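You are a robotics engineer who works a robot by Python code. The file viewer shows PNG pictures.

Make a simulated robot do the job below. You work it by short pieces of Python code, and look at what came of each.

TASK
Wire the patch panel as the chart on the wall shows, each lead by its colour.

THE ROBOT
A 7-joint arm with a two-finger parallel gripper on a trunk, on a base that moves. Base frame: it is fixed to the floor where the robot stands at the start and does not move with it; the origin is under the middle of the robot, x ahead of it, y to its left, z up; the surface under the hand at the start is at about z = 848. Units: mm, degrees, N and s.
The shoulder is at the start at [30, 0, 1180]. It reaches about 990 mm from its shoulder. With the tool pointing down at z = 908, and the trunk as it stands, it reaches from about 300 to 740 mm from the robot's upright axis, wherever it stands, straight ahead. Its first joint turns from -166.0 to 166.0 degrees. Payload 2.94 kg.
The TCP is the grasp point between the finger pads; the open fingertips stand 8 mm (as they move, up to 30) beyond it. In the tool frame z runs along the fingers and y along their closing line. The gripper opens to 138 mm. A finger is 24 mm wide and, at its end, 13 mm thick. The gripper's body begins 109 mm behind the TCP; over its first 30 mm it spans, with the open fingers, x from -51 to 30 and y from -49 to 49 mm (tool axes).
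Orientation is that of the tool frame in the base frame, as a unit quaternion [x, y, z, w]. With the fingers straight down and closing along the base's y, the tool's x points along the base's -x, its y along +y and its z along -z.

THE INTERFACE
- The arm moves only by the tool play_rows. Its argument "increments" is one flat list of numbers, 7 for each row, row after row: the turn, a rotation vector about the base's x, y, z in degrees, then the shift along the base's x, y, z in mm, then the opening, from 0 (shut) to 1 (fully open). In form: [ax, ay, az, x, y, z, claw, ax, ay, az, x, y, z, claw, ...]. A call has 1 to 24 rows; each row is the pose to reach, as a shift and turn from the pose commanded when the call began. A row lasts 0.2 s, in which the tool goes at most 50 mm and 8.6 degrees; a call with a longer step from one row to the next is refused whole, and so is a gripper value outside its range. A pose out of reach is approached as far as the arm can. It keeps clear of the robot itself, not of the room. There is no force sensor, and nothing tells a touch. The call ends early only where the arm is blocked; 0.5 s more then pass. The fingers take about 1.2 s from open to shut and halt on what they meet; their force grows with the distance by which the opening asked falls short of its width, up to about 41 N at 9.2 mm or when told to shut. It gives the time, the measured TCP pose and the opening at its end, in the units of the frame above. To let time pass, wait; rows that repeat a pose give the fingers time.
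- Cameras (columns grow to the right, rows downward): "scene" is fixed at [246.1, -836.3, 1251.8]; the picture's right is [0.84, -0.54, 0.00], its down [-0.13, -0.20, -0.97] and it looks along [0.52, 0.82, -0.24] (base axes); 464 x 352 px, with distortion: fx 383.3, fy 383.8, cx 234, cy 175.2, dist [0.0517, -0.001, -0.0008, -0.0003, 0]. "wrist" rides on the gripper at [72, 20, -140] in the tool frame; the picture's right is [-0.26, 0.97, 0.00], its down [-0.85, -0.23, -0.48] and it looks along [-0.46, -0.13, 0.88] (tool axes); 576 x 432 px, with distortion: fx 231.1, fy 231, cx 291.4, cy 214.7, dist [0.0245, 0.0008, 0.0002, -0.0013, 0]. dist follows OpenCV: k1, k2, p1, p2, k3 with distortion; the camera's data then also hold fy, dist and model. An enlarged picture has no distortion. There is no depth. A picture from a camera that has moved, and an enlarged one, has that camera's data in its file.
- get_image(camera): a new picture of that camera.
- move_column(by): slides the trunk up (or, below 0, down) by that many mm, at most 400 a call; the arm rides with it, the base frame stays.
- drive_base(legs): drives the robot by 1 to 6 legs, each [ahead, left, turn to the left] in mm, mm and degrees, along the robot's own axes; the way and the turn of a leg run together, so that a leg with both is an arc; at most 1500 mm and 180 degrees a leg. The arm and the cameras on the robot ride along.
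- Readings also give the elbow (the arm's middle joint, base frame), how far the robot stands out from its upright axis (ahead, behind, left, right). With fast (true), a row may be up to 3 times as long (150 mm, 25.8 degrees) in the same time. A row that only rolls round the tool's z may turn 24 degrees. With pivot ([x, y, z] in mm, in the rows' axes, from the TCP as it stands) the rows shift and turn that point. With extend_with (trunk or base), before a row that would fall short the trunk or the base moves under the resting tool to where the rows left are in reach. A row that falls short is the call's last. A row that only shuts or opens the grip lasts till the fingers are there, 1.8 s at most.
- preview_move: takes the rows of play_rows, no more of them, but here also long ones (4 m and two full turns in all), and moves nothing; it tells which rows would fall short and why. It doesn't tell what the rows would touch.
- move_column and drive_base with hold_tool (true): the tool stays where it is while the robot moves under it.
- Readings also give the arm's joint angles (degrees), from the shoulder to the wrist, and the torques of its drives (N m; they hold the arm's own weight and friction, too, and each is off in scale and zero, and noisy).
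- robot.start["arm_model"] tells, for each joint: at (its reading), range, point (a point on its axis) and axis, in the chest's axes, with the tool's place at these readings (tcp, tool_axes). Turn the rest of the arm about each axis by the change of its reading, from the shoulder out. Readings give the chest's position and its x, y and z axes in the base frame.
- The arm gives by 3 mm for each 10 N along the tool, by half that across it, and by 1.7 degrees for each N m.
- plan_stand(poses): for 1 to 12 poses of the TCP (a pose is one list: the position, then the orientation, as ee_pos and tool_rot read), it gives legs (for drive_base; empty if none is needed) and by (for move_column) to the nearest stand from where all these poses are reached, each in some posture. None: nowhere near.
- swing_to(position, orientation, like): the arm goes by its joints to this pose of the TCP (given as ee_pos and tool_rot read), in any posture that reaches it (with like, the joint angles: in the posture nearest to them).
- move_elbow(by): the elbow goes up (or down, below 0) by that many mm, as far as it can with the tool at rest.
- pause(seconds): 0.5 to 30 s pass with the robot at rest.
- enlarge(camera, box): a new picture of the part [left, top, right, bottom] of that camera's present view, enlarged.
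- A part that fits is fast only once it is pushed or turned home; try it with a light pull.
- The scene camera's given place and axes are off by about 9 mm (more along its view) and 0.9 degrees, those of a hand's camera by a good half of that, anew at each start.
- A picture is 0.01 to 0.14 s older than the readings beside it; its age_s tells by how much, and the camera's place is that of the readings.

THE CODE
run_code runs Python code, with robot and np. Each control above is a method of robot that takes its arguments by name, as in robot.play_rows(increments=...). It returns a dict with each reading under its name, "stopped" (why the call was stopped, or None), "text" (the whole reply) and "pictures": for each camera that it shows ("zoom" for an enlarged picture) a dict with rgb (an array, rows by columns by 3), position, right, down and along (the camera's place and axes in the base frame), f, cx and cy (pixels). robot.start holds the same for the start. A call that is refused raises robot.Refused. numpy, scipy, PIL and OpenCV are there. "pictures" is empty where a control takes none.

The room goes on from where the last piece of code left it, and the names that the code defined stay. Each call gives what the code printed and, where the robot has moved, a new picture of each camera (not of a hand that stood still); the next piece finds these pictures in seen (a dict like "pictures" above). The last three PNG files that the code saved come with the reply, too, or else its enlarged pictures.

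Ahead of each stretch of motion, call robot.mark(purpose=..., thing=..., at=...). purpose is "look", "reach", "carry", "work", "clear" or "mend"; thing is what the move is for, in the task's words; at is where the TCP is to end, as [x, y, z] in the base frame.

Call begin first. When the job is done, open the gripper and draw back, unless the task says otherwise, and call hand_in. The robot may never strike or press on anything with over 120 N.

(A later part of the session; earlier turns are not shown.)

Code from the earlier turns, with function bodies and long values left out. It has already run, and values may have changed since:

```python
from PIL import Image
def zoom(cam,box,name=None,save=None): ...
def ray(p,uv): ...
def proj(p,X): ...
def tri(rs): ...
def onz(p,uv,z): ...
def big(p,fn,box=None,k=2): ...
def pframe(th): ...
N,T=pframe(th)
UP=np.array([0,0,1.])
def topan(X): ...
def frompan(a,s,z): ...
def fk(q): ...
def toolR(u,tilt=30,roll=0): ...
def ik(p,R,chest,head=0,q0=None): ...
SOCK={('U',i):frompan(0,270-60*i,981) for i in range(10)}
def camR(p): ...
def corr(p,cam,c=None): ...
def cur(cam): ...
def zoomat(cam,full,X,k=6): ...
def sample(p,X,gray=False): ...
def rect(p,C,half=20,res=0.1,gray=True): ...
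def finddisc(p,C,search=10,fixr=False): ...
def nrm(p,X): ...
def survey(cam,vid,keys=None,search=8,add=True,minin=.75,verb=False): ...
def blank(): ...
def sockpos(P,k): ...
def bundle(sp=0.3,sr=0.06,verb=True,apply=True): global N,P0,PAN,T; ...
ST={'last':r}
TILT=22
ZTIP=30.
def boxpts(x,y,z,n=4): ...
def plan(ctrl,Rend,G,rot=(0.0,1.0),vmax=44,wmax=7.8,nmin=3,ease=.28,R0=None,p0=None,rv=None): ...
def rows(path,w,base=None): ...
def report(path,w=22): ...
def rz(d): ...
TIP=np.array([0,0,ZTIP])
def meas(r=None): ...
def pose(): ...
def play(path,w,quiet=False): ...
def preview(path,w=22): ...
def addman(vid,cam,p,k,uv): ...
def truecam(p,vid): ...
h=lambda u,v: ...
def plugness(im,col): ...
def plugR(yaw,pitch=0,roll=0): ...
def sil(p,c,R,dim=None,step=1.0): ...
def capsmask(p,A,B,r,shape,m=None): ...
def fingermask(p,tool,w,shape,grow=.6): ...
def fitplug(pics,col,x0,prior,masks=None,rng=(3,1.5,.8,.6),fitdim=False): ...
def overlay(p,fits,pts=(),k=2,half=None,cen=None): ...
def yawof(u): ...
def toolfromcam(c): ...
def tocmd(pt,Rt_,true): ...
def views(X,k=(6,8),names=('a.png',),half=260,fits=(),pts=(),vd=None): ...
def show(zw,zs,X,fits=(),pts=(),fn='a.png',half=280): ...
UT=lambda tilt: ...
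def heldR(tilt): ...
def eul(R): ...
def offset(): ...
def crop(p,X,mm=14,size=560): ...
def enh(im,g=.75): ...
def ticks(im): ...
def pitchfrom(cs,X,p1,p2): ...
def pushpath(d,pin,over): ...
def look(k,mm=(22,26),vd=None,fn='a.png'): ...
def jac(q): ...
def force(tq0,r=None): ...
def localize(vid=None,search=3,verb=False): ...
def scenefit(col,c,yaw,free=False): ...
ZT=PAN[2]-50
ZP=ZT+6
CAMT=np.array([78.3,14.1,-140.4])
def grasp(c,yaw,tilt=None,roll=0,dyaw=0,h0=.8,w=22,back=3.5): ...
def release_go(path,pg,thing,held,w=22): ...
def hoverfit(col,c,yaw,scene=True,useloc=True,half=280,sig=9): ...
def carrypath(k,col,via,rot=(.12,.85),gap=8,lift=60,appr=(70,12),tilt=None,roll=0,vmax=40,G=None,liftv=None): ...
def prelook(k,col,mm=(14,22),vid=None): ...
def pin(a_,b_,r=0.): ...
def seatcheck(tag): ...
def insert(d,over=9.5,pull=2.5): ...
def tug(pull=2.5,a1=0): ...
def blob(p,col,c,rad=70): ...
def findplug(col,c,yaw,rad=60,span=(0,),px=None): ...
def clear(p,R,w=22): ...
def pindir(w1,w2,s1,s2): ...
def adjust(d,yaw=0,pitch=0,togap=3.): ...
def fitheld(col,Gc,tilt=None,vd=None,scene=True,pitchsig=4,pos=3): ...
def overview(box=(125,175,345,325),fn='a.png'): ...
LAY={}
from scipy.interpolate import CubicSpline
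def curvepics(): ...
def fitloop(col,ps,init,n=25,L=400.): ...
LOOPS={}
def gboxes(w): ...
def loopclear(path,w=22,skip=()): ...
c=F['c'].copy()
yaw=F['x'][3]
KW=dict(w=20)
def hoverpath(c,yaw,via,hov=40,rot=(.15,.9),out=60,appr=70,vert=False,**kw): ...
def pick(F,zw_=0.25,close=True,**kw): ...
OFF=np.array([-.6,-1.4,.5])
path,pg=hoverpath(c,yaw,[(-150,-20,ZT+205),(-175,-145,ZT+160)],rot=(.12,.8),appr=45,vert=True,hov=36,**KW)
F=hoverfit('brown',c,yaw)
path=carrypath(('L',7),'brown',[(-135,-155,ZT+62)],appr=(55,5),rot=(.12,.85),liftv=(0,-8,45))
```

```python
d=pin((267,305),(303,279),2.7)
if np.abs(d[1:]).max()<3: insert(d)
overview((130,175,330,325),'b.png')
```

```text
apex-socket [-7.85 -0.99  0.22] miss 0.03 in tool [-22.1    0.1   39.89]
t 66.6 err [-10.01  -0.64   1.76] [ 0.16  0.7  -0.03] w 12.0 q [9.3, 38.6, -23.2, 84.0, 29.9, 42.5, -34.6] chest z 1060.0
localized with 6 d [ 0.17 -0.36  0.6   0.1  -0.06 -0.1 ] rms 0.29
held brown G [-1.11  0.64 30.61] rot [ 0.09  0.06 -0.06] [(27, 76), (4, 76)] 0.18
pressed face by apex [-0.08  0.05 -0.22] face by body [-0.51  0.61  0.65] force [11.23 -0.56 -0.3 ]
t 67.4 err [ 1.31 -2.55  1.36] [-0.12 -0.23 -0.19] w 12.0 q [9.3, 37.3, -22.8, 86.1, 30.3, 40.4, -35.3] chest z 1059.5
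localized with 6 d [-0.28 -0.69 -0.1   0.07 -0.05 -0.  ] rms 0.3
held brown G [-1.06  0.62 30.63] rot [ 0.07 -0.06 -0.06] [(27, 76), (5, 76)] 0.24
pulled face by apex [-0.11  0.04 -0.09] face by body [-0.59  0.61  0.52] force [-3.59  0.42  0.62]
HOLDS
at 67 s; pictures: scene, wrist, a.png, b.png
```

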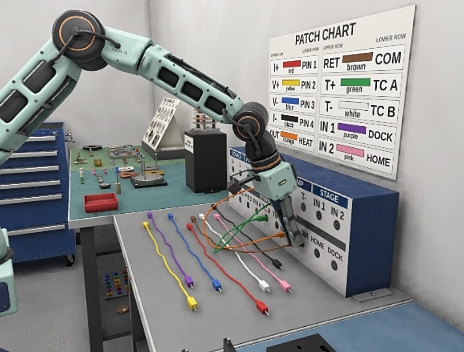

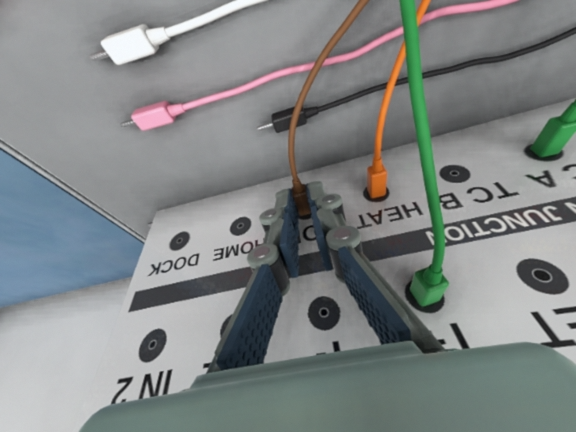

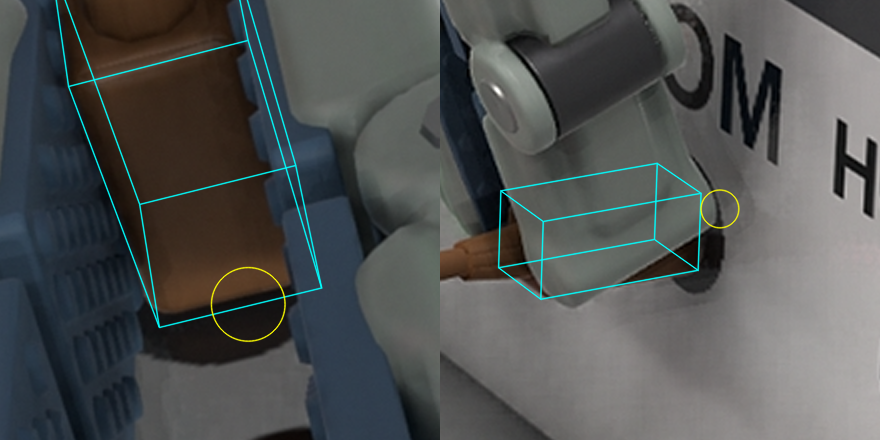

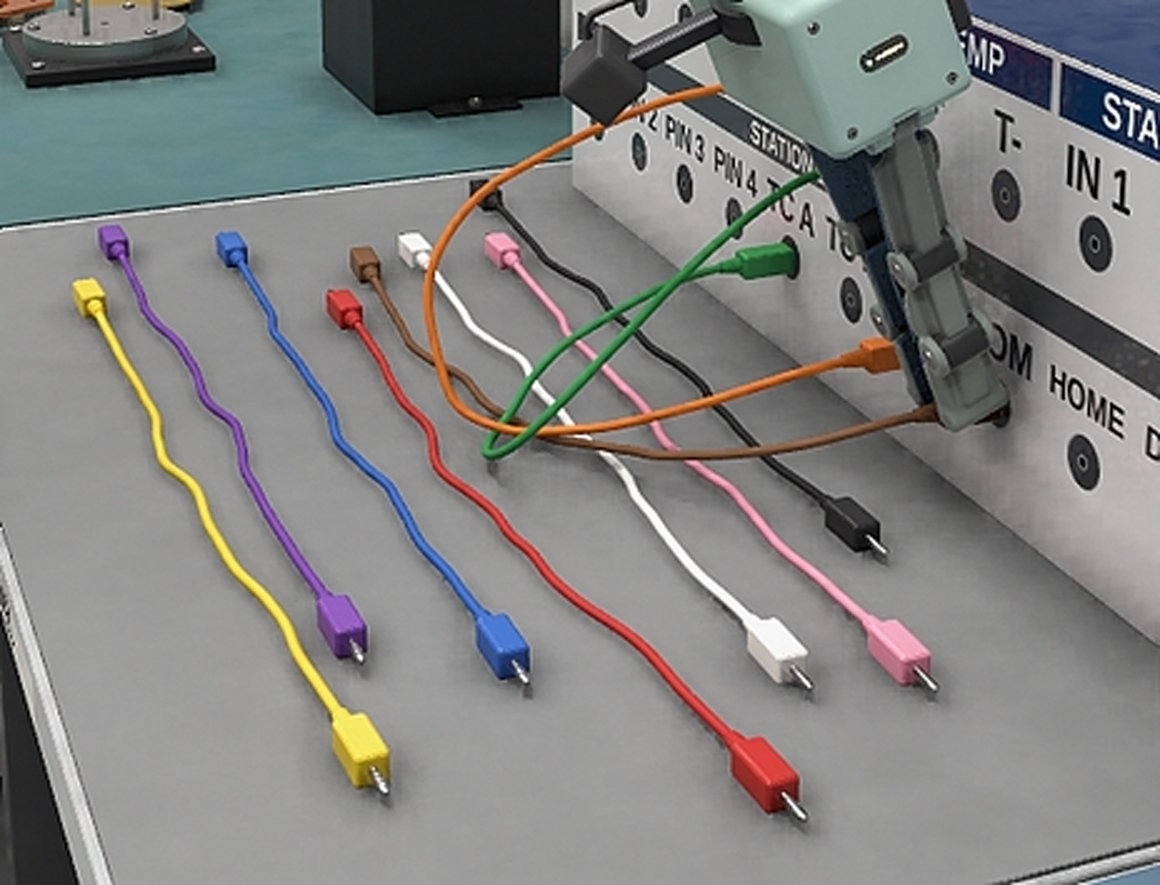

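```python
F,zs=findplug('brown',frompan(-152,205,ZP),yawof(T),rad=40);LAY[('brown','L')]=F
F,zs=findplug('white',LAY[('white','R')]['c'],yawof(-T),rad=25);c=F['c'].copy();yaw=F['x'][3];KW=dict(w=20)
path,pg=hoverpath(c,yaw,[(-105,-185,ZT+125)],rot=(.2,.85),appr=40,out=55,vert=False,hov=38,**KW)
```

```text
brown [-153.04  211.59  855.56] yaw to N 85.2 0.21 [(67, 76)]
white [-129.64 -219.83  855.56] yaw to N -91.0 0.42 [(54, 76)]
16 rows; clearance (panel,table): {'body': [26.0, 158.0], 'wrist': [84.0, 218.0], 'cam': [94.0, 154.0], 'fing': [10.0, 36.0]}
[[-21.0, -148.0, 58.0], [-37.0, -151.0, 83.0], [-47.0, -155.0, 94.0], [-56.0, -159.0, 100.0], [-64.0, -162.0, 104.0], [-72.0, -166.0, 106.0], [-79.0, -169.0, 108.0], [-87.0, -173.0, 108.0], [-94.0, -176.0, 107.0], [-101.0, -179.0, 104.0], [-108.0, -182.0, 100.0], [-115.0, -185.0, 93.0], [-120.0, -188.0, 85.0], [-125.0, -191.0, 72.0], [-129.0, -199.0, 50.0], [-129.0, -202.0, 40.0]]
loops {'green': (22, 0, 'fing'), 'orange': (57, 0, 'tip')}
loops {'green': (14, 0, 'cam'), 'orange': (80, 0, 'cam')}
at 67 s; pictures: 709_zoom.png, 710_zoom.png, 711_zoom.png
```

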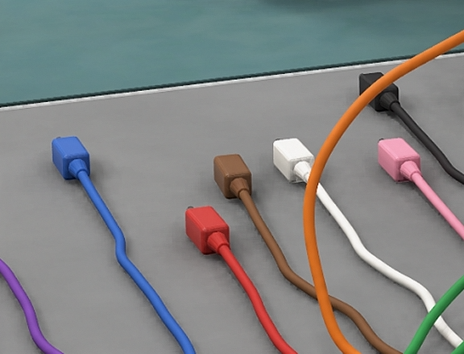

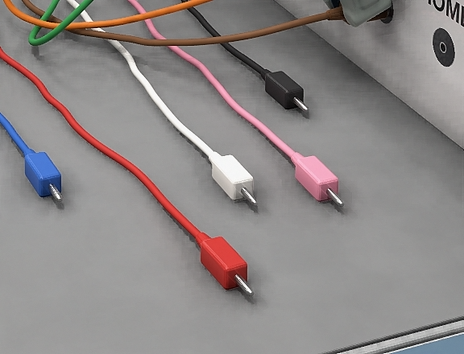

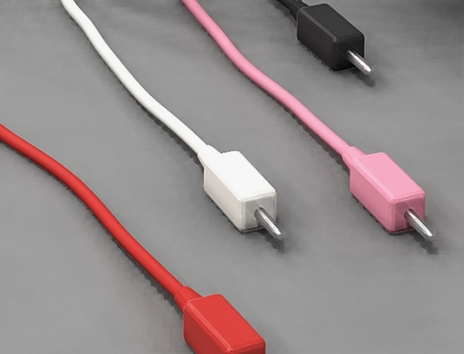

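```python
r=release_go(path,pg,'white lead','brown lead',w=20)
F=hoverfit('white',c,yaw)
```

```text
t 71.7 err [-1.05 -2.78  0.5 ] [-0.04 -0.08  0.1 ] w 19.7 q [-18.5, 49.7, -59.6, 89.0, 24.5, 55.4, 60.9] chest z 1059.3
localized with 3 d [-2.7   0.66  0.84 -0.04 -0.01 -0.07] rms 0.19
white wrist [-130.03 -220.76  855.56] yaw -90.7 [(49, 76)] 0.55 free z 1.6
  both [-130.   -220.54  855.78] [(52, 76), (54, 76)] 0.5
  tool-cmd [-1.54 -3.29  1.61] [-0.06 -0.1   0.23]
at 72 s; pictures: scene, wrist, a.png
```

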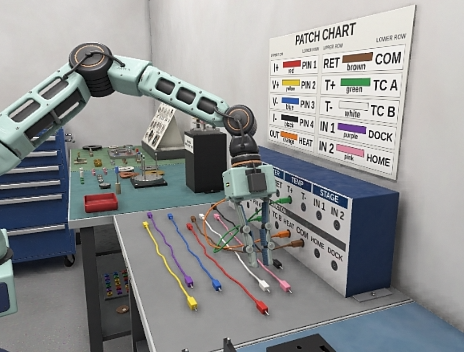

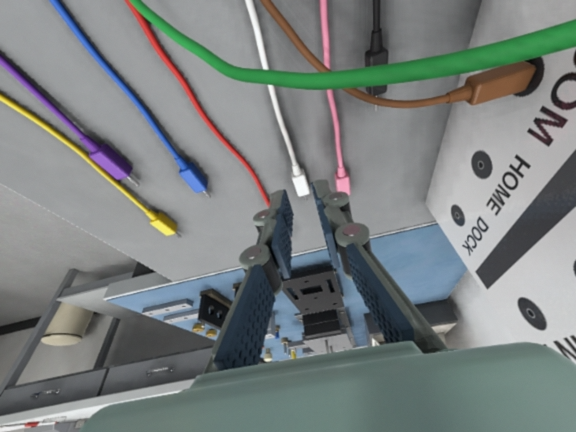

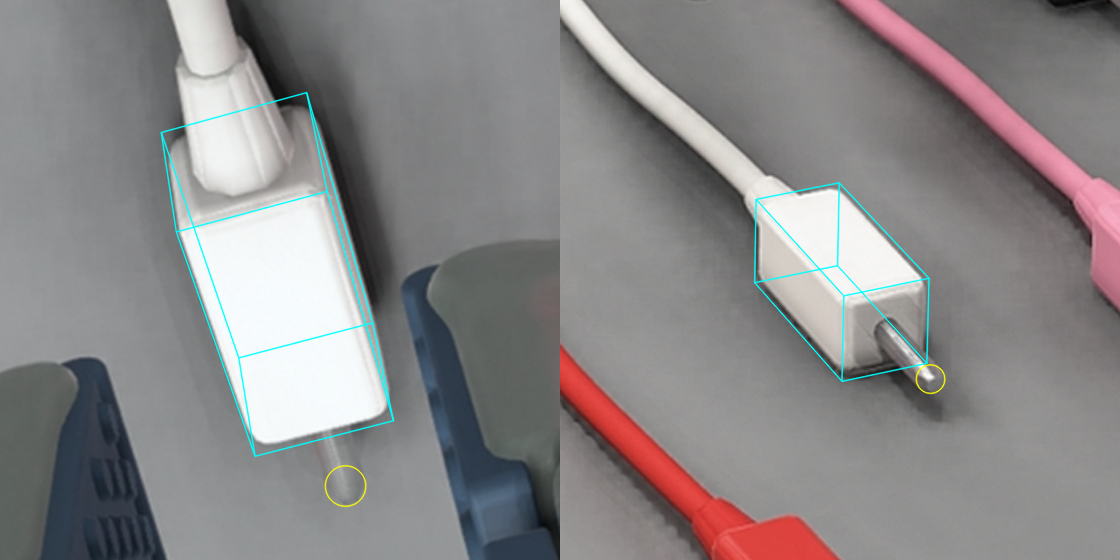

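```python
pick(F,zw_=.7,w=20)
OFFI=np.array([-.6,-2.,.8])
path=carrypath(('U',7),'white',[(-135,-190,ZT+125)],appr=(55,3),rot=(.15,.85),liftv=(0,5,55));loopclear(path,12)
robot.mark(purpose='carry',thing='white lead to T-',at=path[-1][0].tolist())
if 11<ST['last']['width']<14.5:
    r=play(path,0);prelook(('U',7),'white',vid='w10')
overview((130,175,330,325),'b.png')
```

```text
4 rows; clearance (panel,table): {'body': [79.0, 122.0], 'wrist': [83.0, 182.0], 'cam': [94.0, 118.0], 'fing': [94.0, -1.0]}
dz -0.33 G [-1.77 -0.   29.96]
t 73.5 err [-0.09 -2.12  1.1 ] [-0.19 -0.11 -0.12] w 11.9 q [-16.0, 52.3, -56.9, 90.0, 26.2, 51.3, 59.9] chest z 1059.3
16 rows; clearance (panel,table): {'body': [79.0, 132.0], 'wrist': [83.0, 192.0], 'cam': [94.0, 127.0], 'fing': [25.0, 9.0]}
[[-129.0, -216.0, 14.0], [-129.0, -212.0, 41.0], [-129.0, -209.0, 58.0], [-129.0, -205.0, 71.0], [-129.0, -202.0, 82.0], [-128.0, -198.0, 91.0], [-126.0, -193.0, 100.0], [-124.0, -188.0, 108.0], [-120.0, -182.0, 116.0], [-115.0, -175.0, 122.0], [-108.0, -169.0, 127.0], [-99.0, -162.0, 130.0], [-87.0, -157.0, 133.0], [-71.0, -152.0, 135.0], [-44.0, -148.0, 135.0], [-35.0, -148.0, 134.0]]
loops {'green': (22, 0, 'cam'), 'orange': (79, 0, 'cam')}
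t 77.2 err [-0.07 -1.26 -1.07] [ 0.28 -0.01  0.24] w 11.9 q [6.1, 29.9, -28.0, 84.7, 27.3, 50.0, -32.9] chest z 1059.4
localized with 7 d [ 0.87  0.16  0.62  0.1   0.05 -0.03] rms 0.34
held white G [-1.89  1.85 29.9 ] rot [-0.16  0.   -0.01] [(10, 76), (0, 76)] 0.42
apex by body fit [-8.68  2.69 -0.65] px [[343. 296.]] [[298. 273.]]
tool-cmd [-0.72 -1.17  0.03] [ 0.32 -0.03  0.26]
at 77 s; pictures: scene, wrist, a.png, b.png
```

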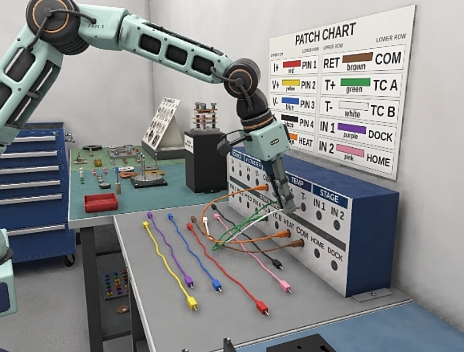

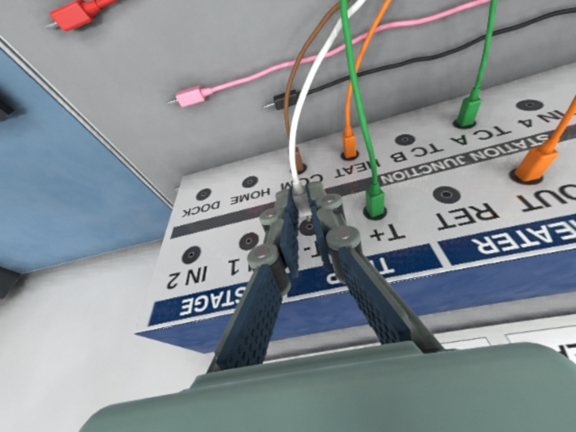

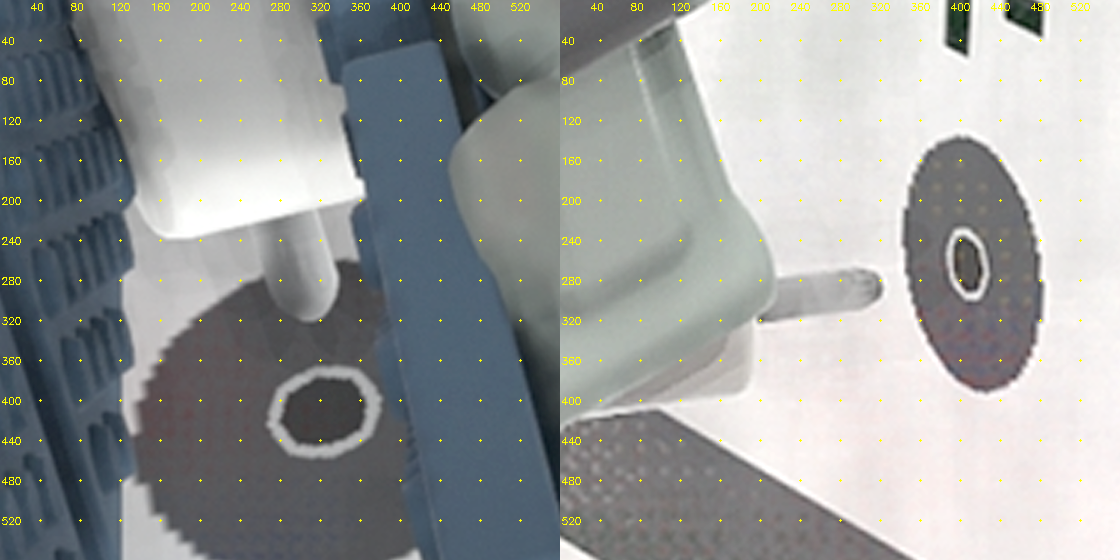

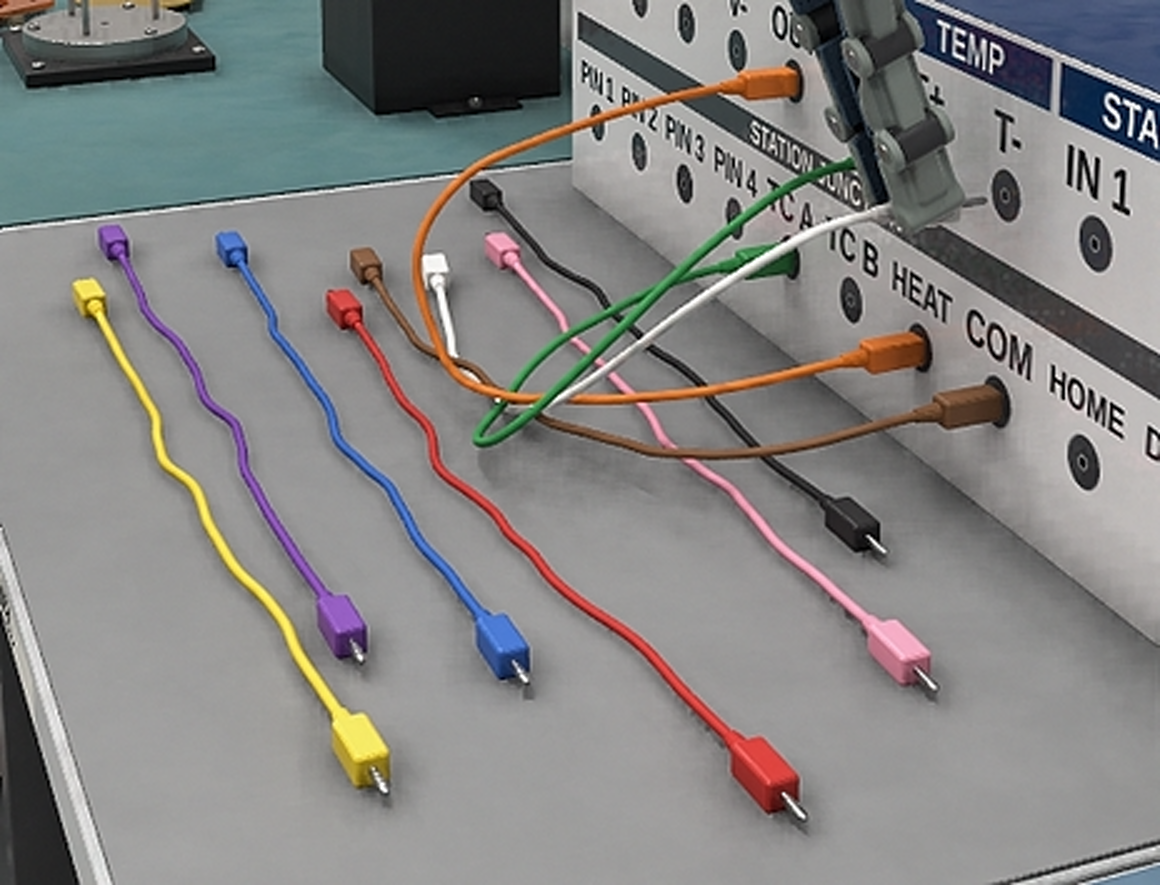

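```python
d=pin((310,312),(320,286),.3)
ST['Fh']['G']=np.array([-1.8,.5,30.])
if np.abs(d[1:]).max()<3: insert(d)
z=zoom('scene',[180,200,257,258]);big(z,'b.png')
```

```text
apex-socket [-7.37  0.84 -1.15] miss 0.17 in tool [-27.48  -0.08  40.76]
t 78.9 err [-8.72 -1.01 -1.12] [0.39 1.15 0.24] w 11.9 q [6.1, 35.0, -29.6, 76.7, 28.7, 54.7, -31.8] chest z 1060.6
localized with 7 d [ 0.35 -0.21 -0.08 -0.   -0.11  0.1 ] rms 0.31
held white G [-1.68  1.67 30.03] rot [-0.02 -0.02 -0.01] [(9, 76), (0, 76)] 0.37
pressed face by apex [ 0.23 -0.19 -0.16] face by body [-0.72  1.46  0.42] force [13.06 -1.37  0.84]
t 79.6 err [ 1.69 -0.92 -0.72] [-0.06 -0.1   0.17] w 11.9 q [5.7, 33.3, -29.4, 79.5, 28.9, 52.1, -32.6] chest z 1059.4
localized with 7 d [ 0.3  -0.31  0.57  0.15  0.07  0.07] rms 0.36
held white G [-1.71  1.7  29.99] rot [-0.07  0.06 -0.01] [(10, 76), (0, 76)] 0.43
pulled face by apex [ 0.17 -0.2   0.01] face by body [-0.77  1.48  0.32] force [-2.89 -0.33  3.27]
HOLDS
at 80 s; pictures: scene, wrist, a.png, b.png
```

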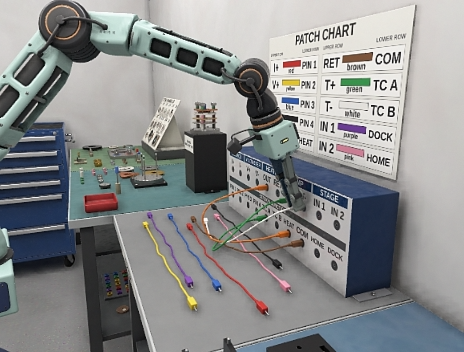

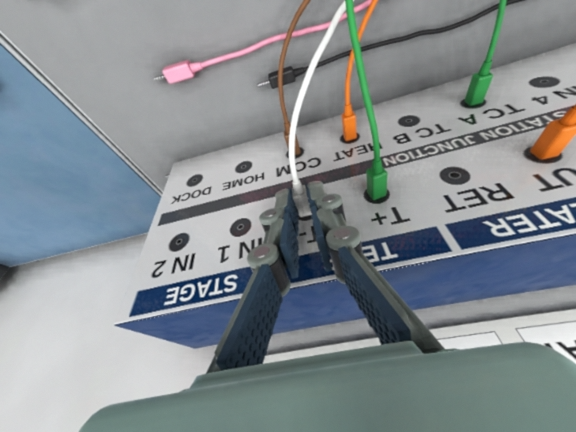

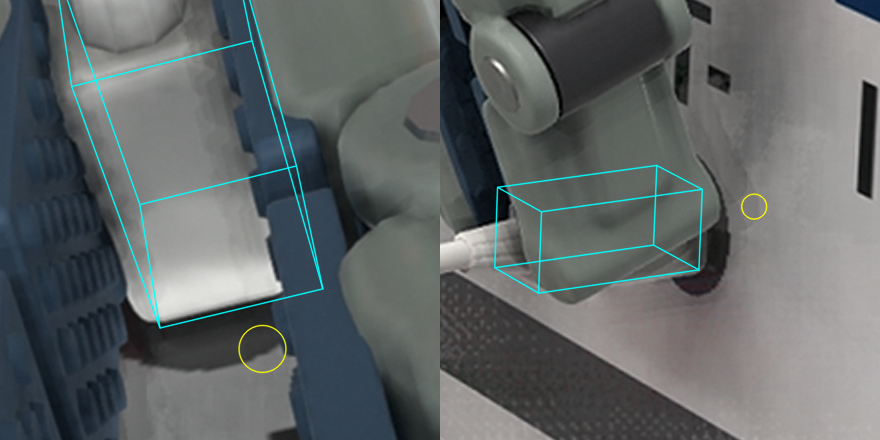

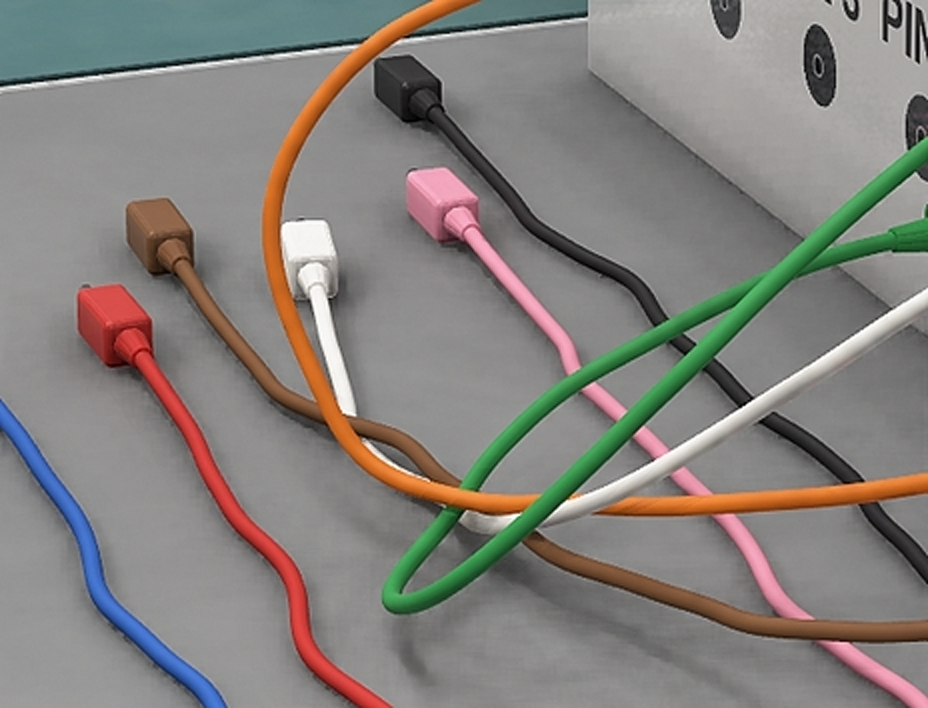

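```python
zs=corr(z,'scene');c=onz(zs,h(310,258),ZP);F=fitplug([zs],'white',np.r_[c,yawof(N)+78,0,0],[9,9,.05,40,.1,.1]);print(topan(F['c']),F['x'][3]-yawof(N),F['rms'],F['n'])
Image.fromarray(overlay(zs,[F],half=200,cen=c)).save('a.png')
ps=curvepics()
for col in('green','orange'):
    LOOPS[col]=fitloop(col,ps,[tuple(topan(x)-[0,0,ZT]) for x in LOOPS[col][4:-4:3]])
    print(col,[(topan(x)-[0,0,ZT]).round().astype(int).tolist() for x in LOOPS[col][6:-6]])
c=F['c'].copy();yaw=F['x'][3];KW=dict(w=20)
path,pg=hoverpath(c,yaw,[(-110,-70,ZT+215),(-135,120,ZT+190)],rot=(.1,.85),appr=50,out=55,vert=True,hov=38,**KW)
```

```text
[-123.69  179.95  855.56] 76.92405374242392 0.3008483041667274 [(62, 76)]
localized with 7 d [ 0.3  -0.32  0.57  0.16  0.07  0.07] rms 0.35
green [[-131, 19, 21], [-144, 11, 14], [-156, 0, 10], [-166, -13, 9], [-173, -27, 11], [-176, -42, 17], [-176, -57, 25], [-173, -69, 35], [-167, -79, 46], [-158, -87, 58], [-148, -93, 70], [-137, -96, 82], [-125, -98, 93]]
orange [[-123, -56, 32], [-136, -49, 25], [-147, -38, 23], [-157, -25, 27], [-166, -12, 31], [-174, 1, 38], [-178, 13, 47], [-180, 25, 58], [-177, 35, 71], [-170, 42, 84], [-160, 47, 95], [-147, 48, 105], [-132, 47, 112]]
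15 rows; clearance (panel,table): {'body': [82.0, 161.0], 'wrist': [103.0, 221.0], 'cam': [147.0, 157.0], 'fing': [11.0, 38.0]}
[[-22.0, -148.0, 145.0], [-39.0, -139.0, 171.0], [-65.0, -112.0, 193.0], [-86.0, -79.0, 201.0], [-100.0, -49.0, 204.0], [-109.0, -21.0, 204.0], [-117.0, 8.0, 201.0], [-122.0, 36.0, 196.0], [-125.0, 64.0, 188.0], [-128.0, 93.0, 176.0], [-128.0, 123.0, 156.0], [-127.0, 152.0, 124.0], [-125.0, 173.0, 86.0], [-124.0, 179.0, 54.0], [-124.0, 180.0, 43.0]]
loops {'green': (59, 0, 'tip'), 'orange': (52, 12, 'cam')}
loops {'green': (98, 0, 'cam'), 'orange': (20, 0, 'cam')}
at 80 s; pictures: a.png
```

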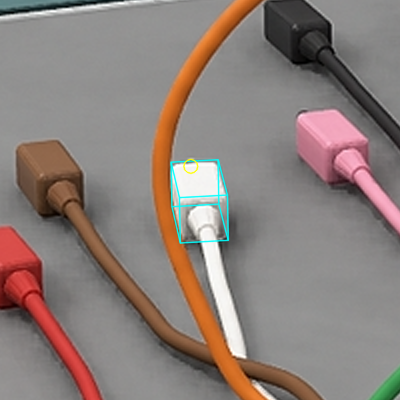

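```python
r=release_go(path,pg,'white lead','white lead',w=20)
F=hoverfit('white',c,yaw)
overview((150,175,330,300),'b.png')
```

```text
t 83.6 err [-1.51 -0.99 -0.17] [ 0.13  0.01 -0.06] w 19.4 q [-3.9, 31.2, -7.4, 95.0, 32.4, 50.5, -89.3] chest z 1059.6
localized with 5 d [-0.78  1.65  0.33 -0.01  0.04 -0.01] rms 0.4
white wrist [-123.93  179.59  855.56] yaw 76.8 [(64, 76)] 0.46 free z -3.0
  both [-123.92  179.53  855.63] [(64, 76), (59, 76)] 0.5
  tool-cmd [-2.36 -0.35  0.87] [ 0.18 -0.04  0.02]
at 84 s; pictures: scene, wrist, a.png, b.png
```

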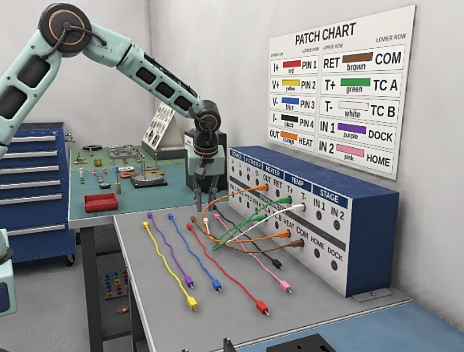

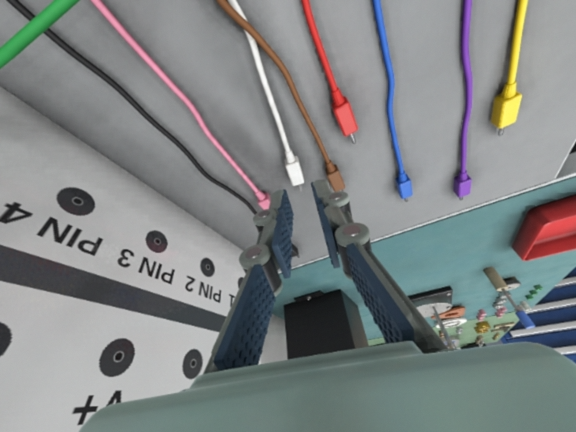

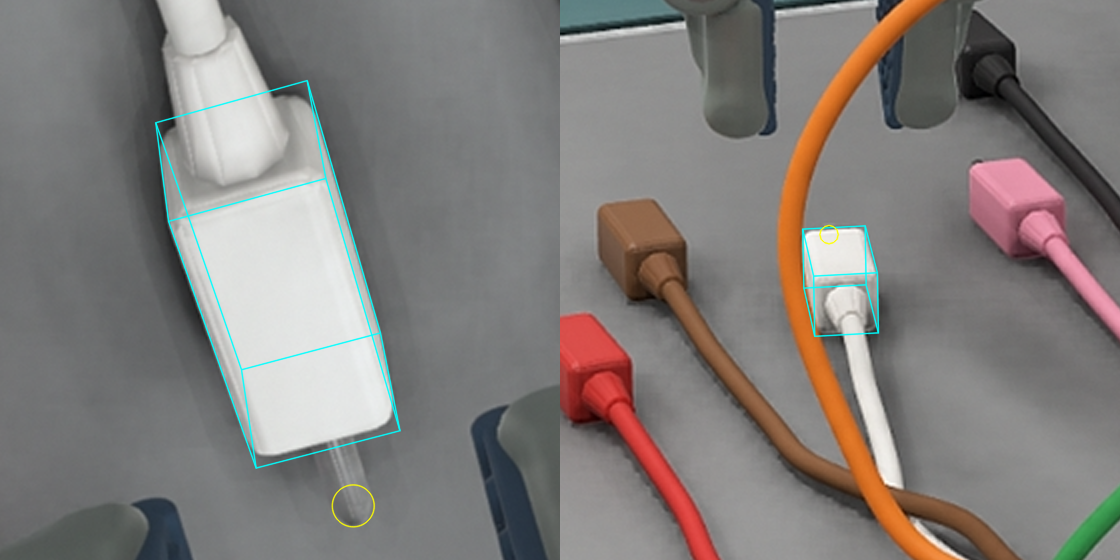

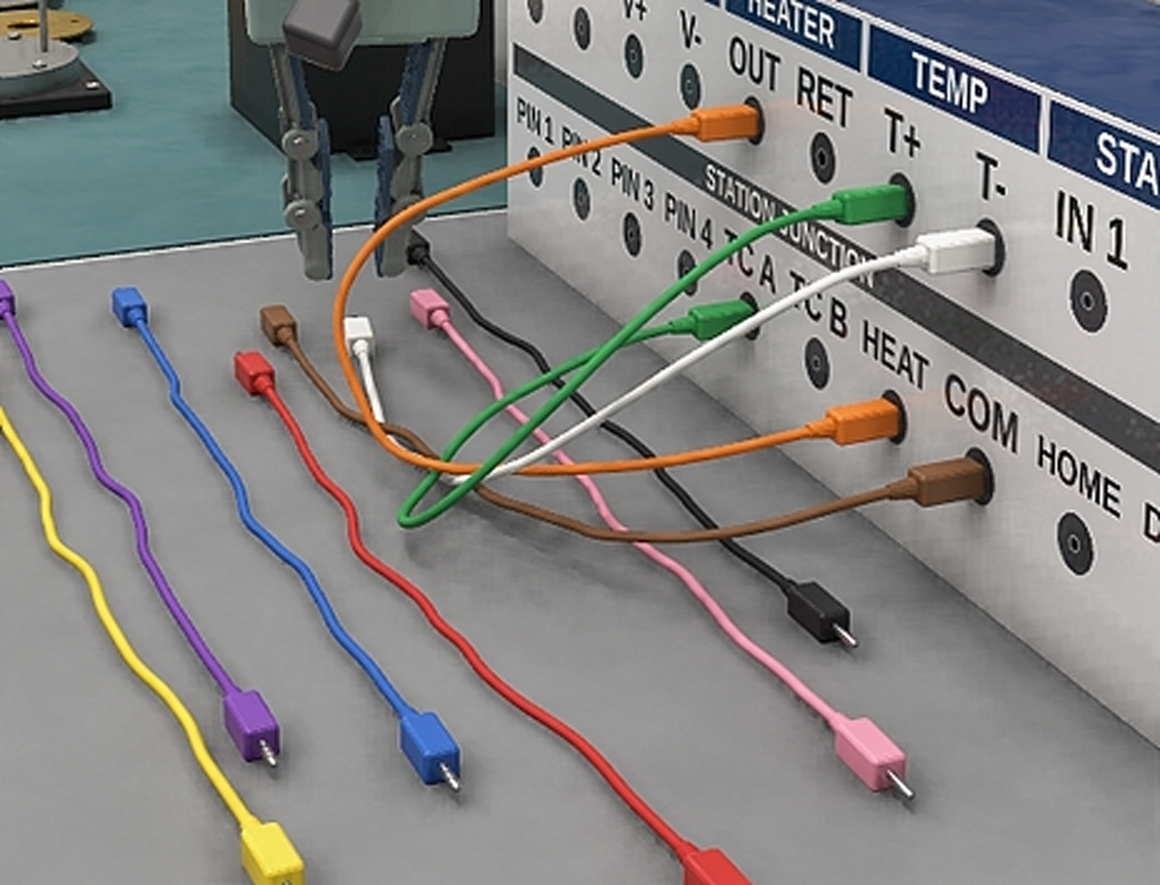

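```python
pick(F,zw_=.7,w=20)
fp=lambda a,s,z:frompan(a,s,z+ZT)
G=ST['G'];pc,Rc=pose();g0=pc+Rc@G
path=plan([g0+UP*36,fp(-205,165,36),fp(-300,75,36),fp(-325,-10,52)],toolR(rz(80)@N),G,vmax=36);report(path,12);loopclear(path,12)
A=SOCK[('U',7)]-N*36;print([((topan(p+R@G)-[0,0,ZT]).round().tolist(),round(np.linalg.norm(p+R@(G-UT(TILT)*23)-A))) for p,R in path])
robot.mark(purpose='carry',thing='white lead to TC B',at=(SOCK[('L',5)]-N*13-toolR(N)@G).tolist())
if 11<ST['last']['width']<14.5:
    r=play(path,0)
overview((120,165,330,315),'b.png')
```

```text
4 rows; clearance (panel,table): {'body': [81.0, 123.0], 'wrist': [89.0, 183.0], 'cam': [145.0, 119.0], 'fing': [89.0, 0.0]}
dz -0.11 G [-1.77 -0.   29.96]
t 85.5 err [ 0.47 -1.84  0.26] [0.1  0.1  0.05] w 12.2 q [-4.4, 35.0, -8.3, 95.7, 35.1, 47.1, -92.8] chest z 1060.3
11 rows; clearance (panel,table): {'body': [82.0, 131.0], 'wrist': [92.0, 191.0], 'cam': [146.0, 127.0], 'fing': [94.0, 9.0]}
loops {'green': (105, 0, 'cam'), 'orange': (26, 0, 'cam')}
[([-123.0, 180.0, 14.0], 343), ([-139.0, 176.0, 32.0], 338), ([-171.0, 165.0, 38.0], 339), ([-203.0, 149.0, 37.0], 340), ([-232.0, 131.0, 37.0], 342), ([-258.0, 108.0, 37.0], 341), ([-280.0, 82.0, 39.0], 340), ([-299.0, 53.0, 42.0], 336), ([-314.0, 22.0, 46.0], 332), ([-323.0, -2.0, 51.0], 328), ([-325.0, -10.0, 52.0], 327)]
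t 88.2 err [-1.86 -1.47  1.99] [ 0.06 -0.07 -0.14] w 12.2 q [22.9, 10.5, -14.8, 129.7, 38.1, 57.0, -133.7] chest z 1060.3
at 88 s; pictures: scene, wrist, b.png
```

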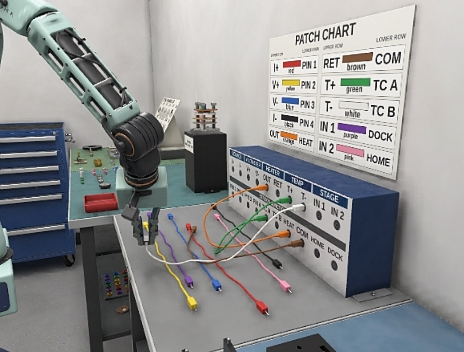

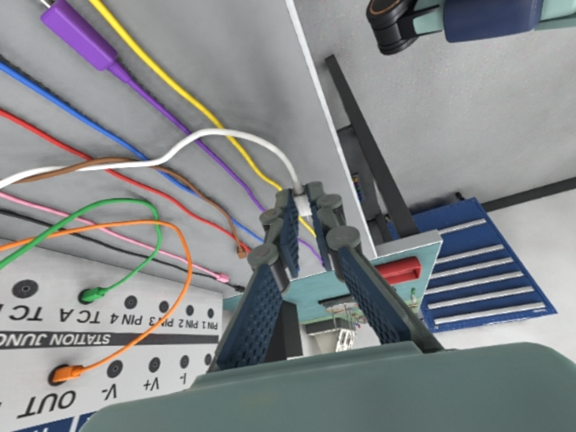

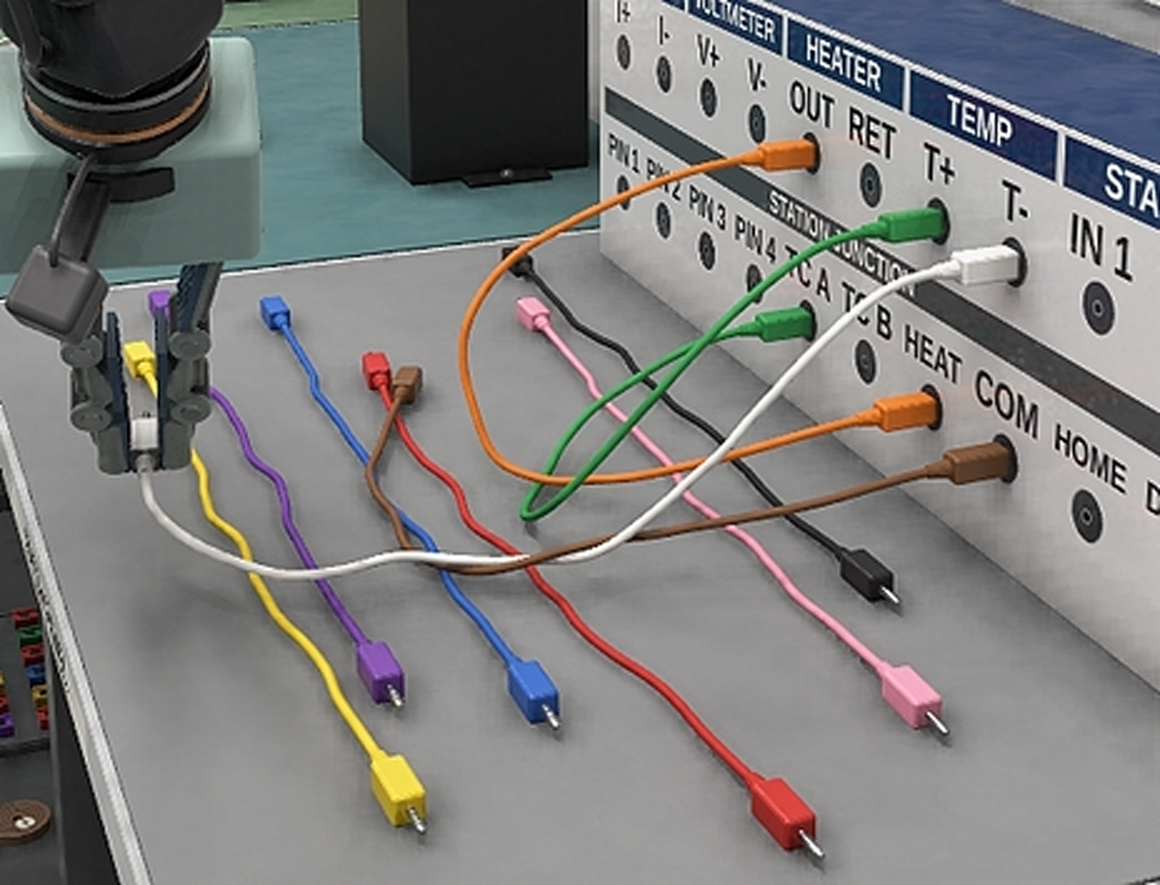

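```python
LOOPS['green']=np.array([frompan(a,s,z+ZT) for a,s,z in [[-36,30,50],[-52,30,47],[-68,31,43],[-84,30,37],[-99,29,30],[-114,27,23],[-128,21,16],[-140,12,9],[-151,1,4],[-161,-12,3],[-167,-27,5],[-170,-42,10],[-170,-56,18],[-167,-68,29],[-161,-78,40],[-154,-86,53],[-145,-91,65],[-134,-94,78],[-123,-96,90],[-110,-96,101],[-97,-96,111],[-83,-94,120],[-68,-93,127],[-52,-91,132],[-36,-90,135]]])
OFFI=np.array([-.6,-1.6,1.2])
path=carrypath(('L',5),'white',[(-170,-32,ZT+125)],appr=(60,18),rot=(0.02,.66),liftv=(25,-15,55),vmax=36);loopclear(path,12)
r=play(path,0);prelook(('L',5),'white',vid='w11')
overview((130,165,330,315),'b.png')
```

```text
16 rows; clearance (panel,table): {'body': [41.0, 164.0], 'wrist': [94.0, 219.0], 'cam': [155.0, 150.0], 'fing': [25.0, 44.0]}
[[-321.0, -12.0, 60.0], [-309.0, -17.0, 77.0], [-293.0, -21.0, 90.0], [-277.0, -23.0, 99.0], [-261.0, -25.0, 104.0], [-246.0, -27.0, 108.0], [-230.0, -28.0, 109.0], [-214.0, -28.0, 109.0], [-198.0, -29.0, 108.0], [-180.0, -29.0, 105.0], [-159.0, -30.0, 100.0], [-131.0, -29.0, 89.0], [-99.0, -29.0, 74.0], [-67.0, -28.0, 60.0], [-43.0, -28.0, 51.0], [-35.0, -28.0, 49.0]]
loops {'green': (31, 15, 'fing'), 'orange': (28, 15, 'fing')}
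t 91.9 err [-1.35 -1.4   3.13] [ 0.03 -0.1   0.31] w 12.2 q [3.7, 30.3, -11.9, 95.7, 13.2, 33.0, -12.9] chest z 1060.3
localized with 7 d [ 0.46 -0.46  0.79  0.01 -0.04 -0.01] rms 0.28
held white G [-1.48  2.08 29.99] rot [-0.19  0.07 -0.01] [(10, 76), (0, 76)] 0.55
apex by body fit [-9.76  1.79  1.49] px [[328. 321.]] [[295. 251.]]
tool-cmd [-1.64 -1.8   2.71] [ 0.04 -0.17  0.36]
at 92 s; pictures: scene, wrist, a.png, b.png
```

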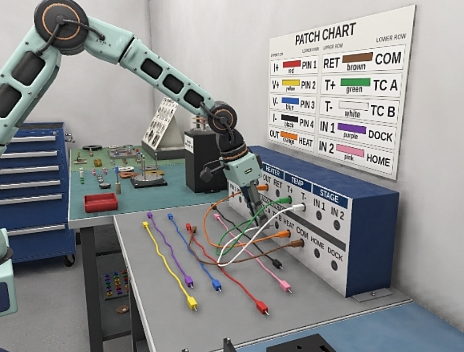

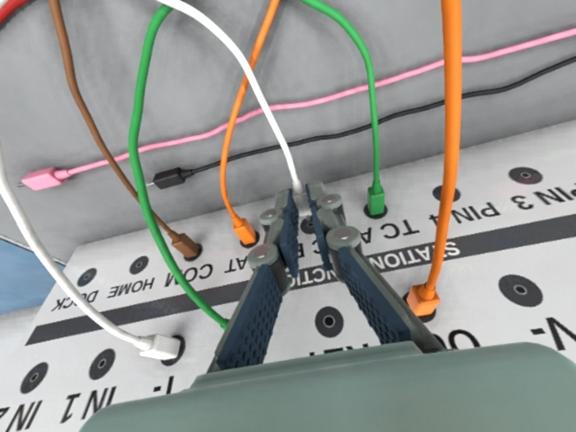

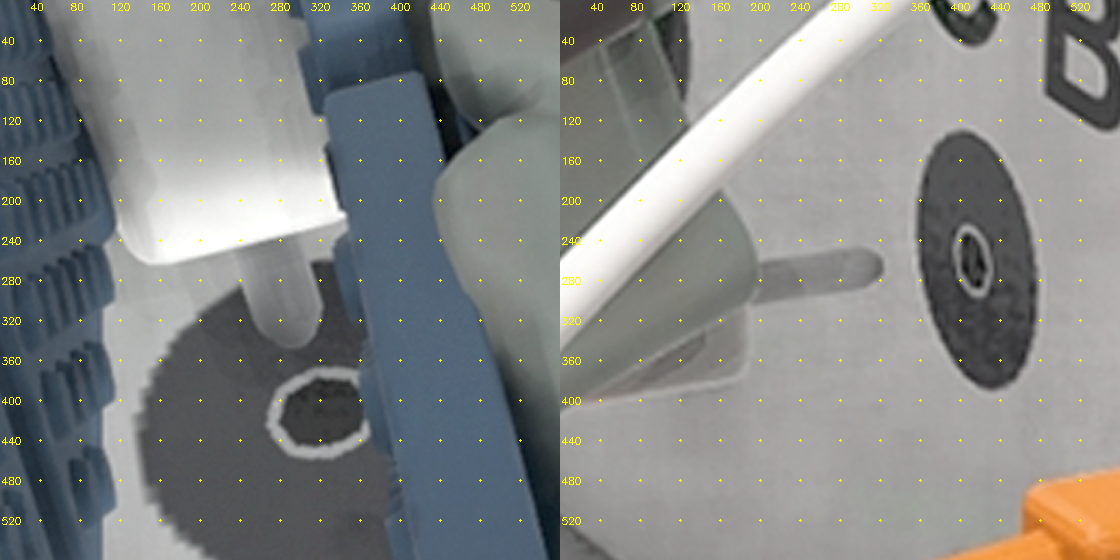

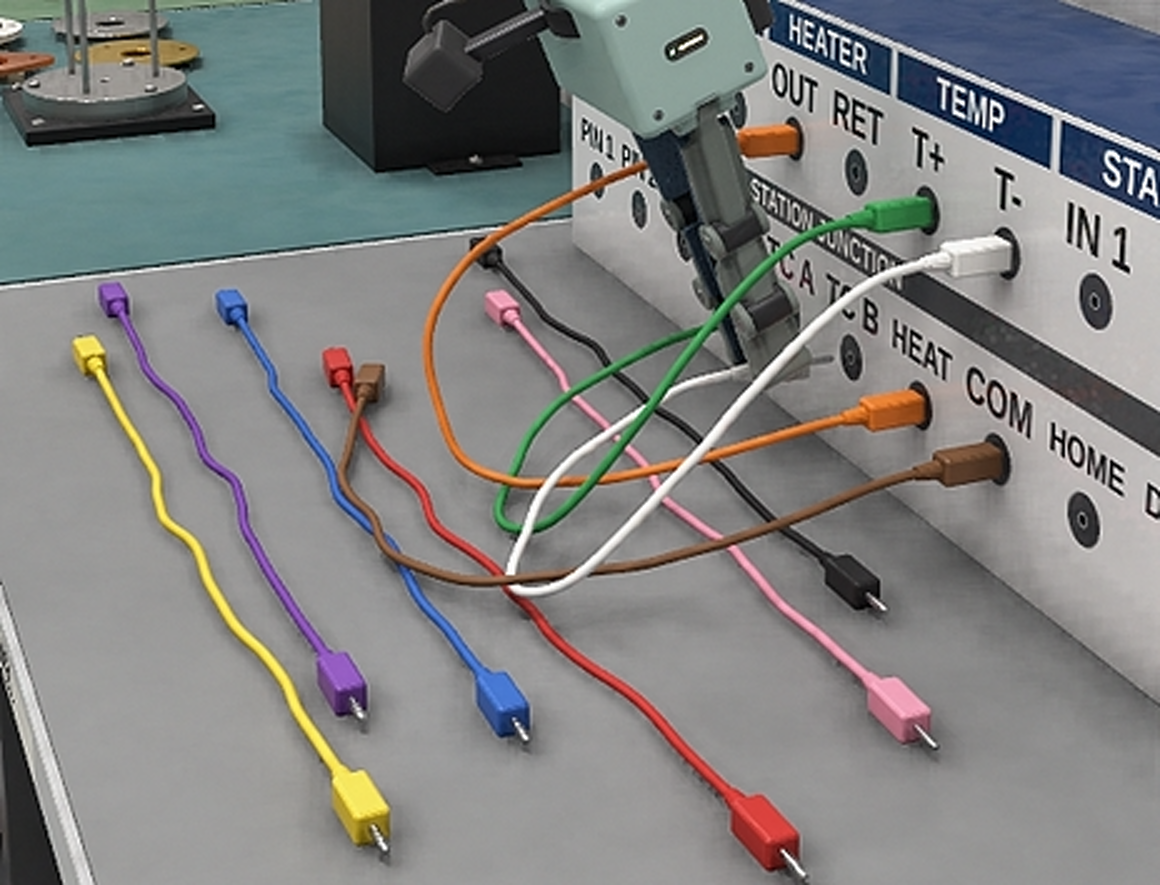

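```python
d=pin((294,339),(321,265),.3)
ST['Fh']['G']=np.array([-1.8,.5,30.])
if np.abs(d[1:]).max()<3: insert(d)
z=zoom('scene',[172,212,222,250]);big(z,'b.png')
```

```text
apex-socket [-8.1  -0.14  0.9 ] miss 0.12 in tool [-27.37   0.05  41.06]
t 93.5 err [-9.18 -0.6   1.43] [0.22 0.8  0.32] w 12.2 q [2.7, 34.7, -13.9, 88.6, 15.0, 37.2, -13.4] chest z 1059.6
localized with 6 d [-0.51  1.01  0.5   0.06  0.02 -0.03] rms 0.24
held white G [-1.34  2.01 30.14] rot [-0.41  0.12  0.04] [(11, 76), (0, 76)] 0.68
pressed face by apex [ 0.51 -0.03 -0.31] face by body [-0.72  1.74  0.27] force [11.98 -0.22 -1.39]
t 94.2 err [ 2.53 -1.8   1.03] [-0.09 -0.45  0.17] w 12.2 q [2.6, 33.4, -13.7, 91.1, 15.2, 34.5, -13.8] chest z 1059.8
localized with 6 d [ 0.93 -0.26  1.3   0.1   0.14  0.09] rms 0.44
held white G [-1.34  1.89 30.18] rot [-0.22  0.06  0.04] [(10, 76), (0, 76)] 0.6
pulled face by apex [ 0.47 -0.03 -0.13] face by body [-0.75  1.67  0.11] force [-4.31  0.35  0.49]
HOLDS
at 94 s; pictures: scene, wrist, a.png, b.png
```

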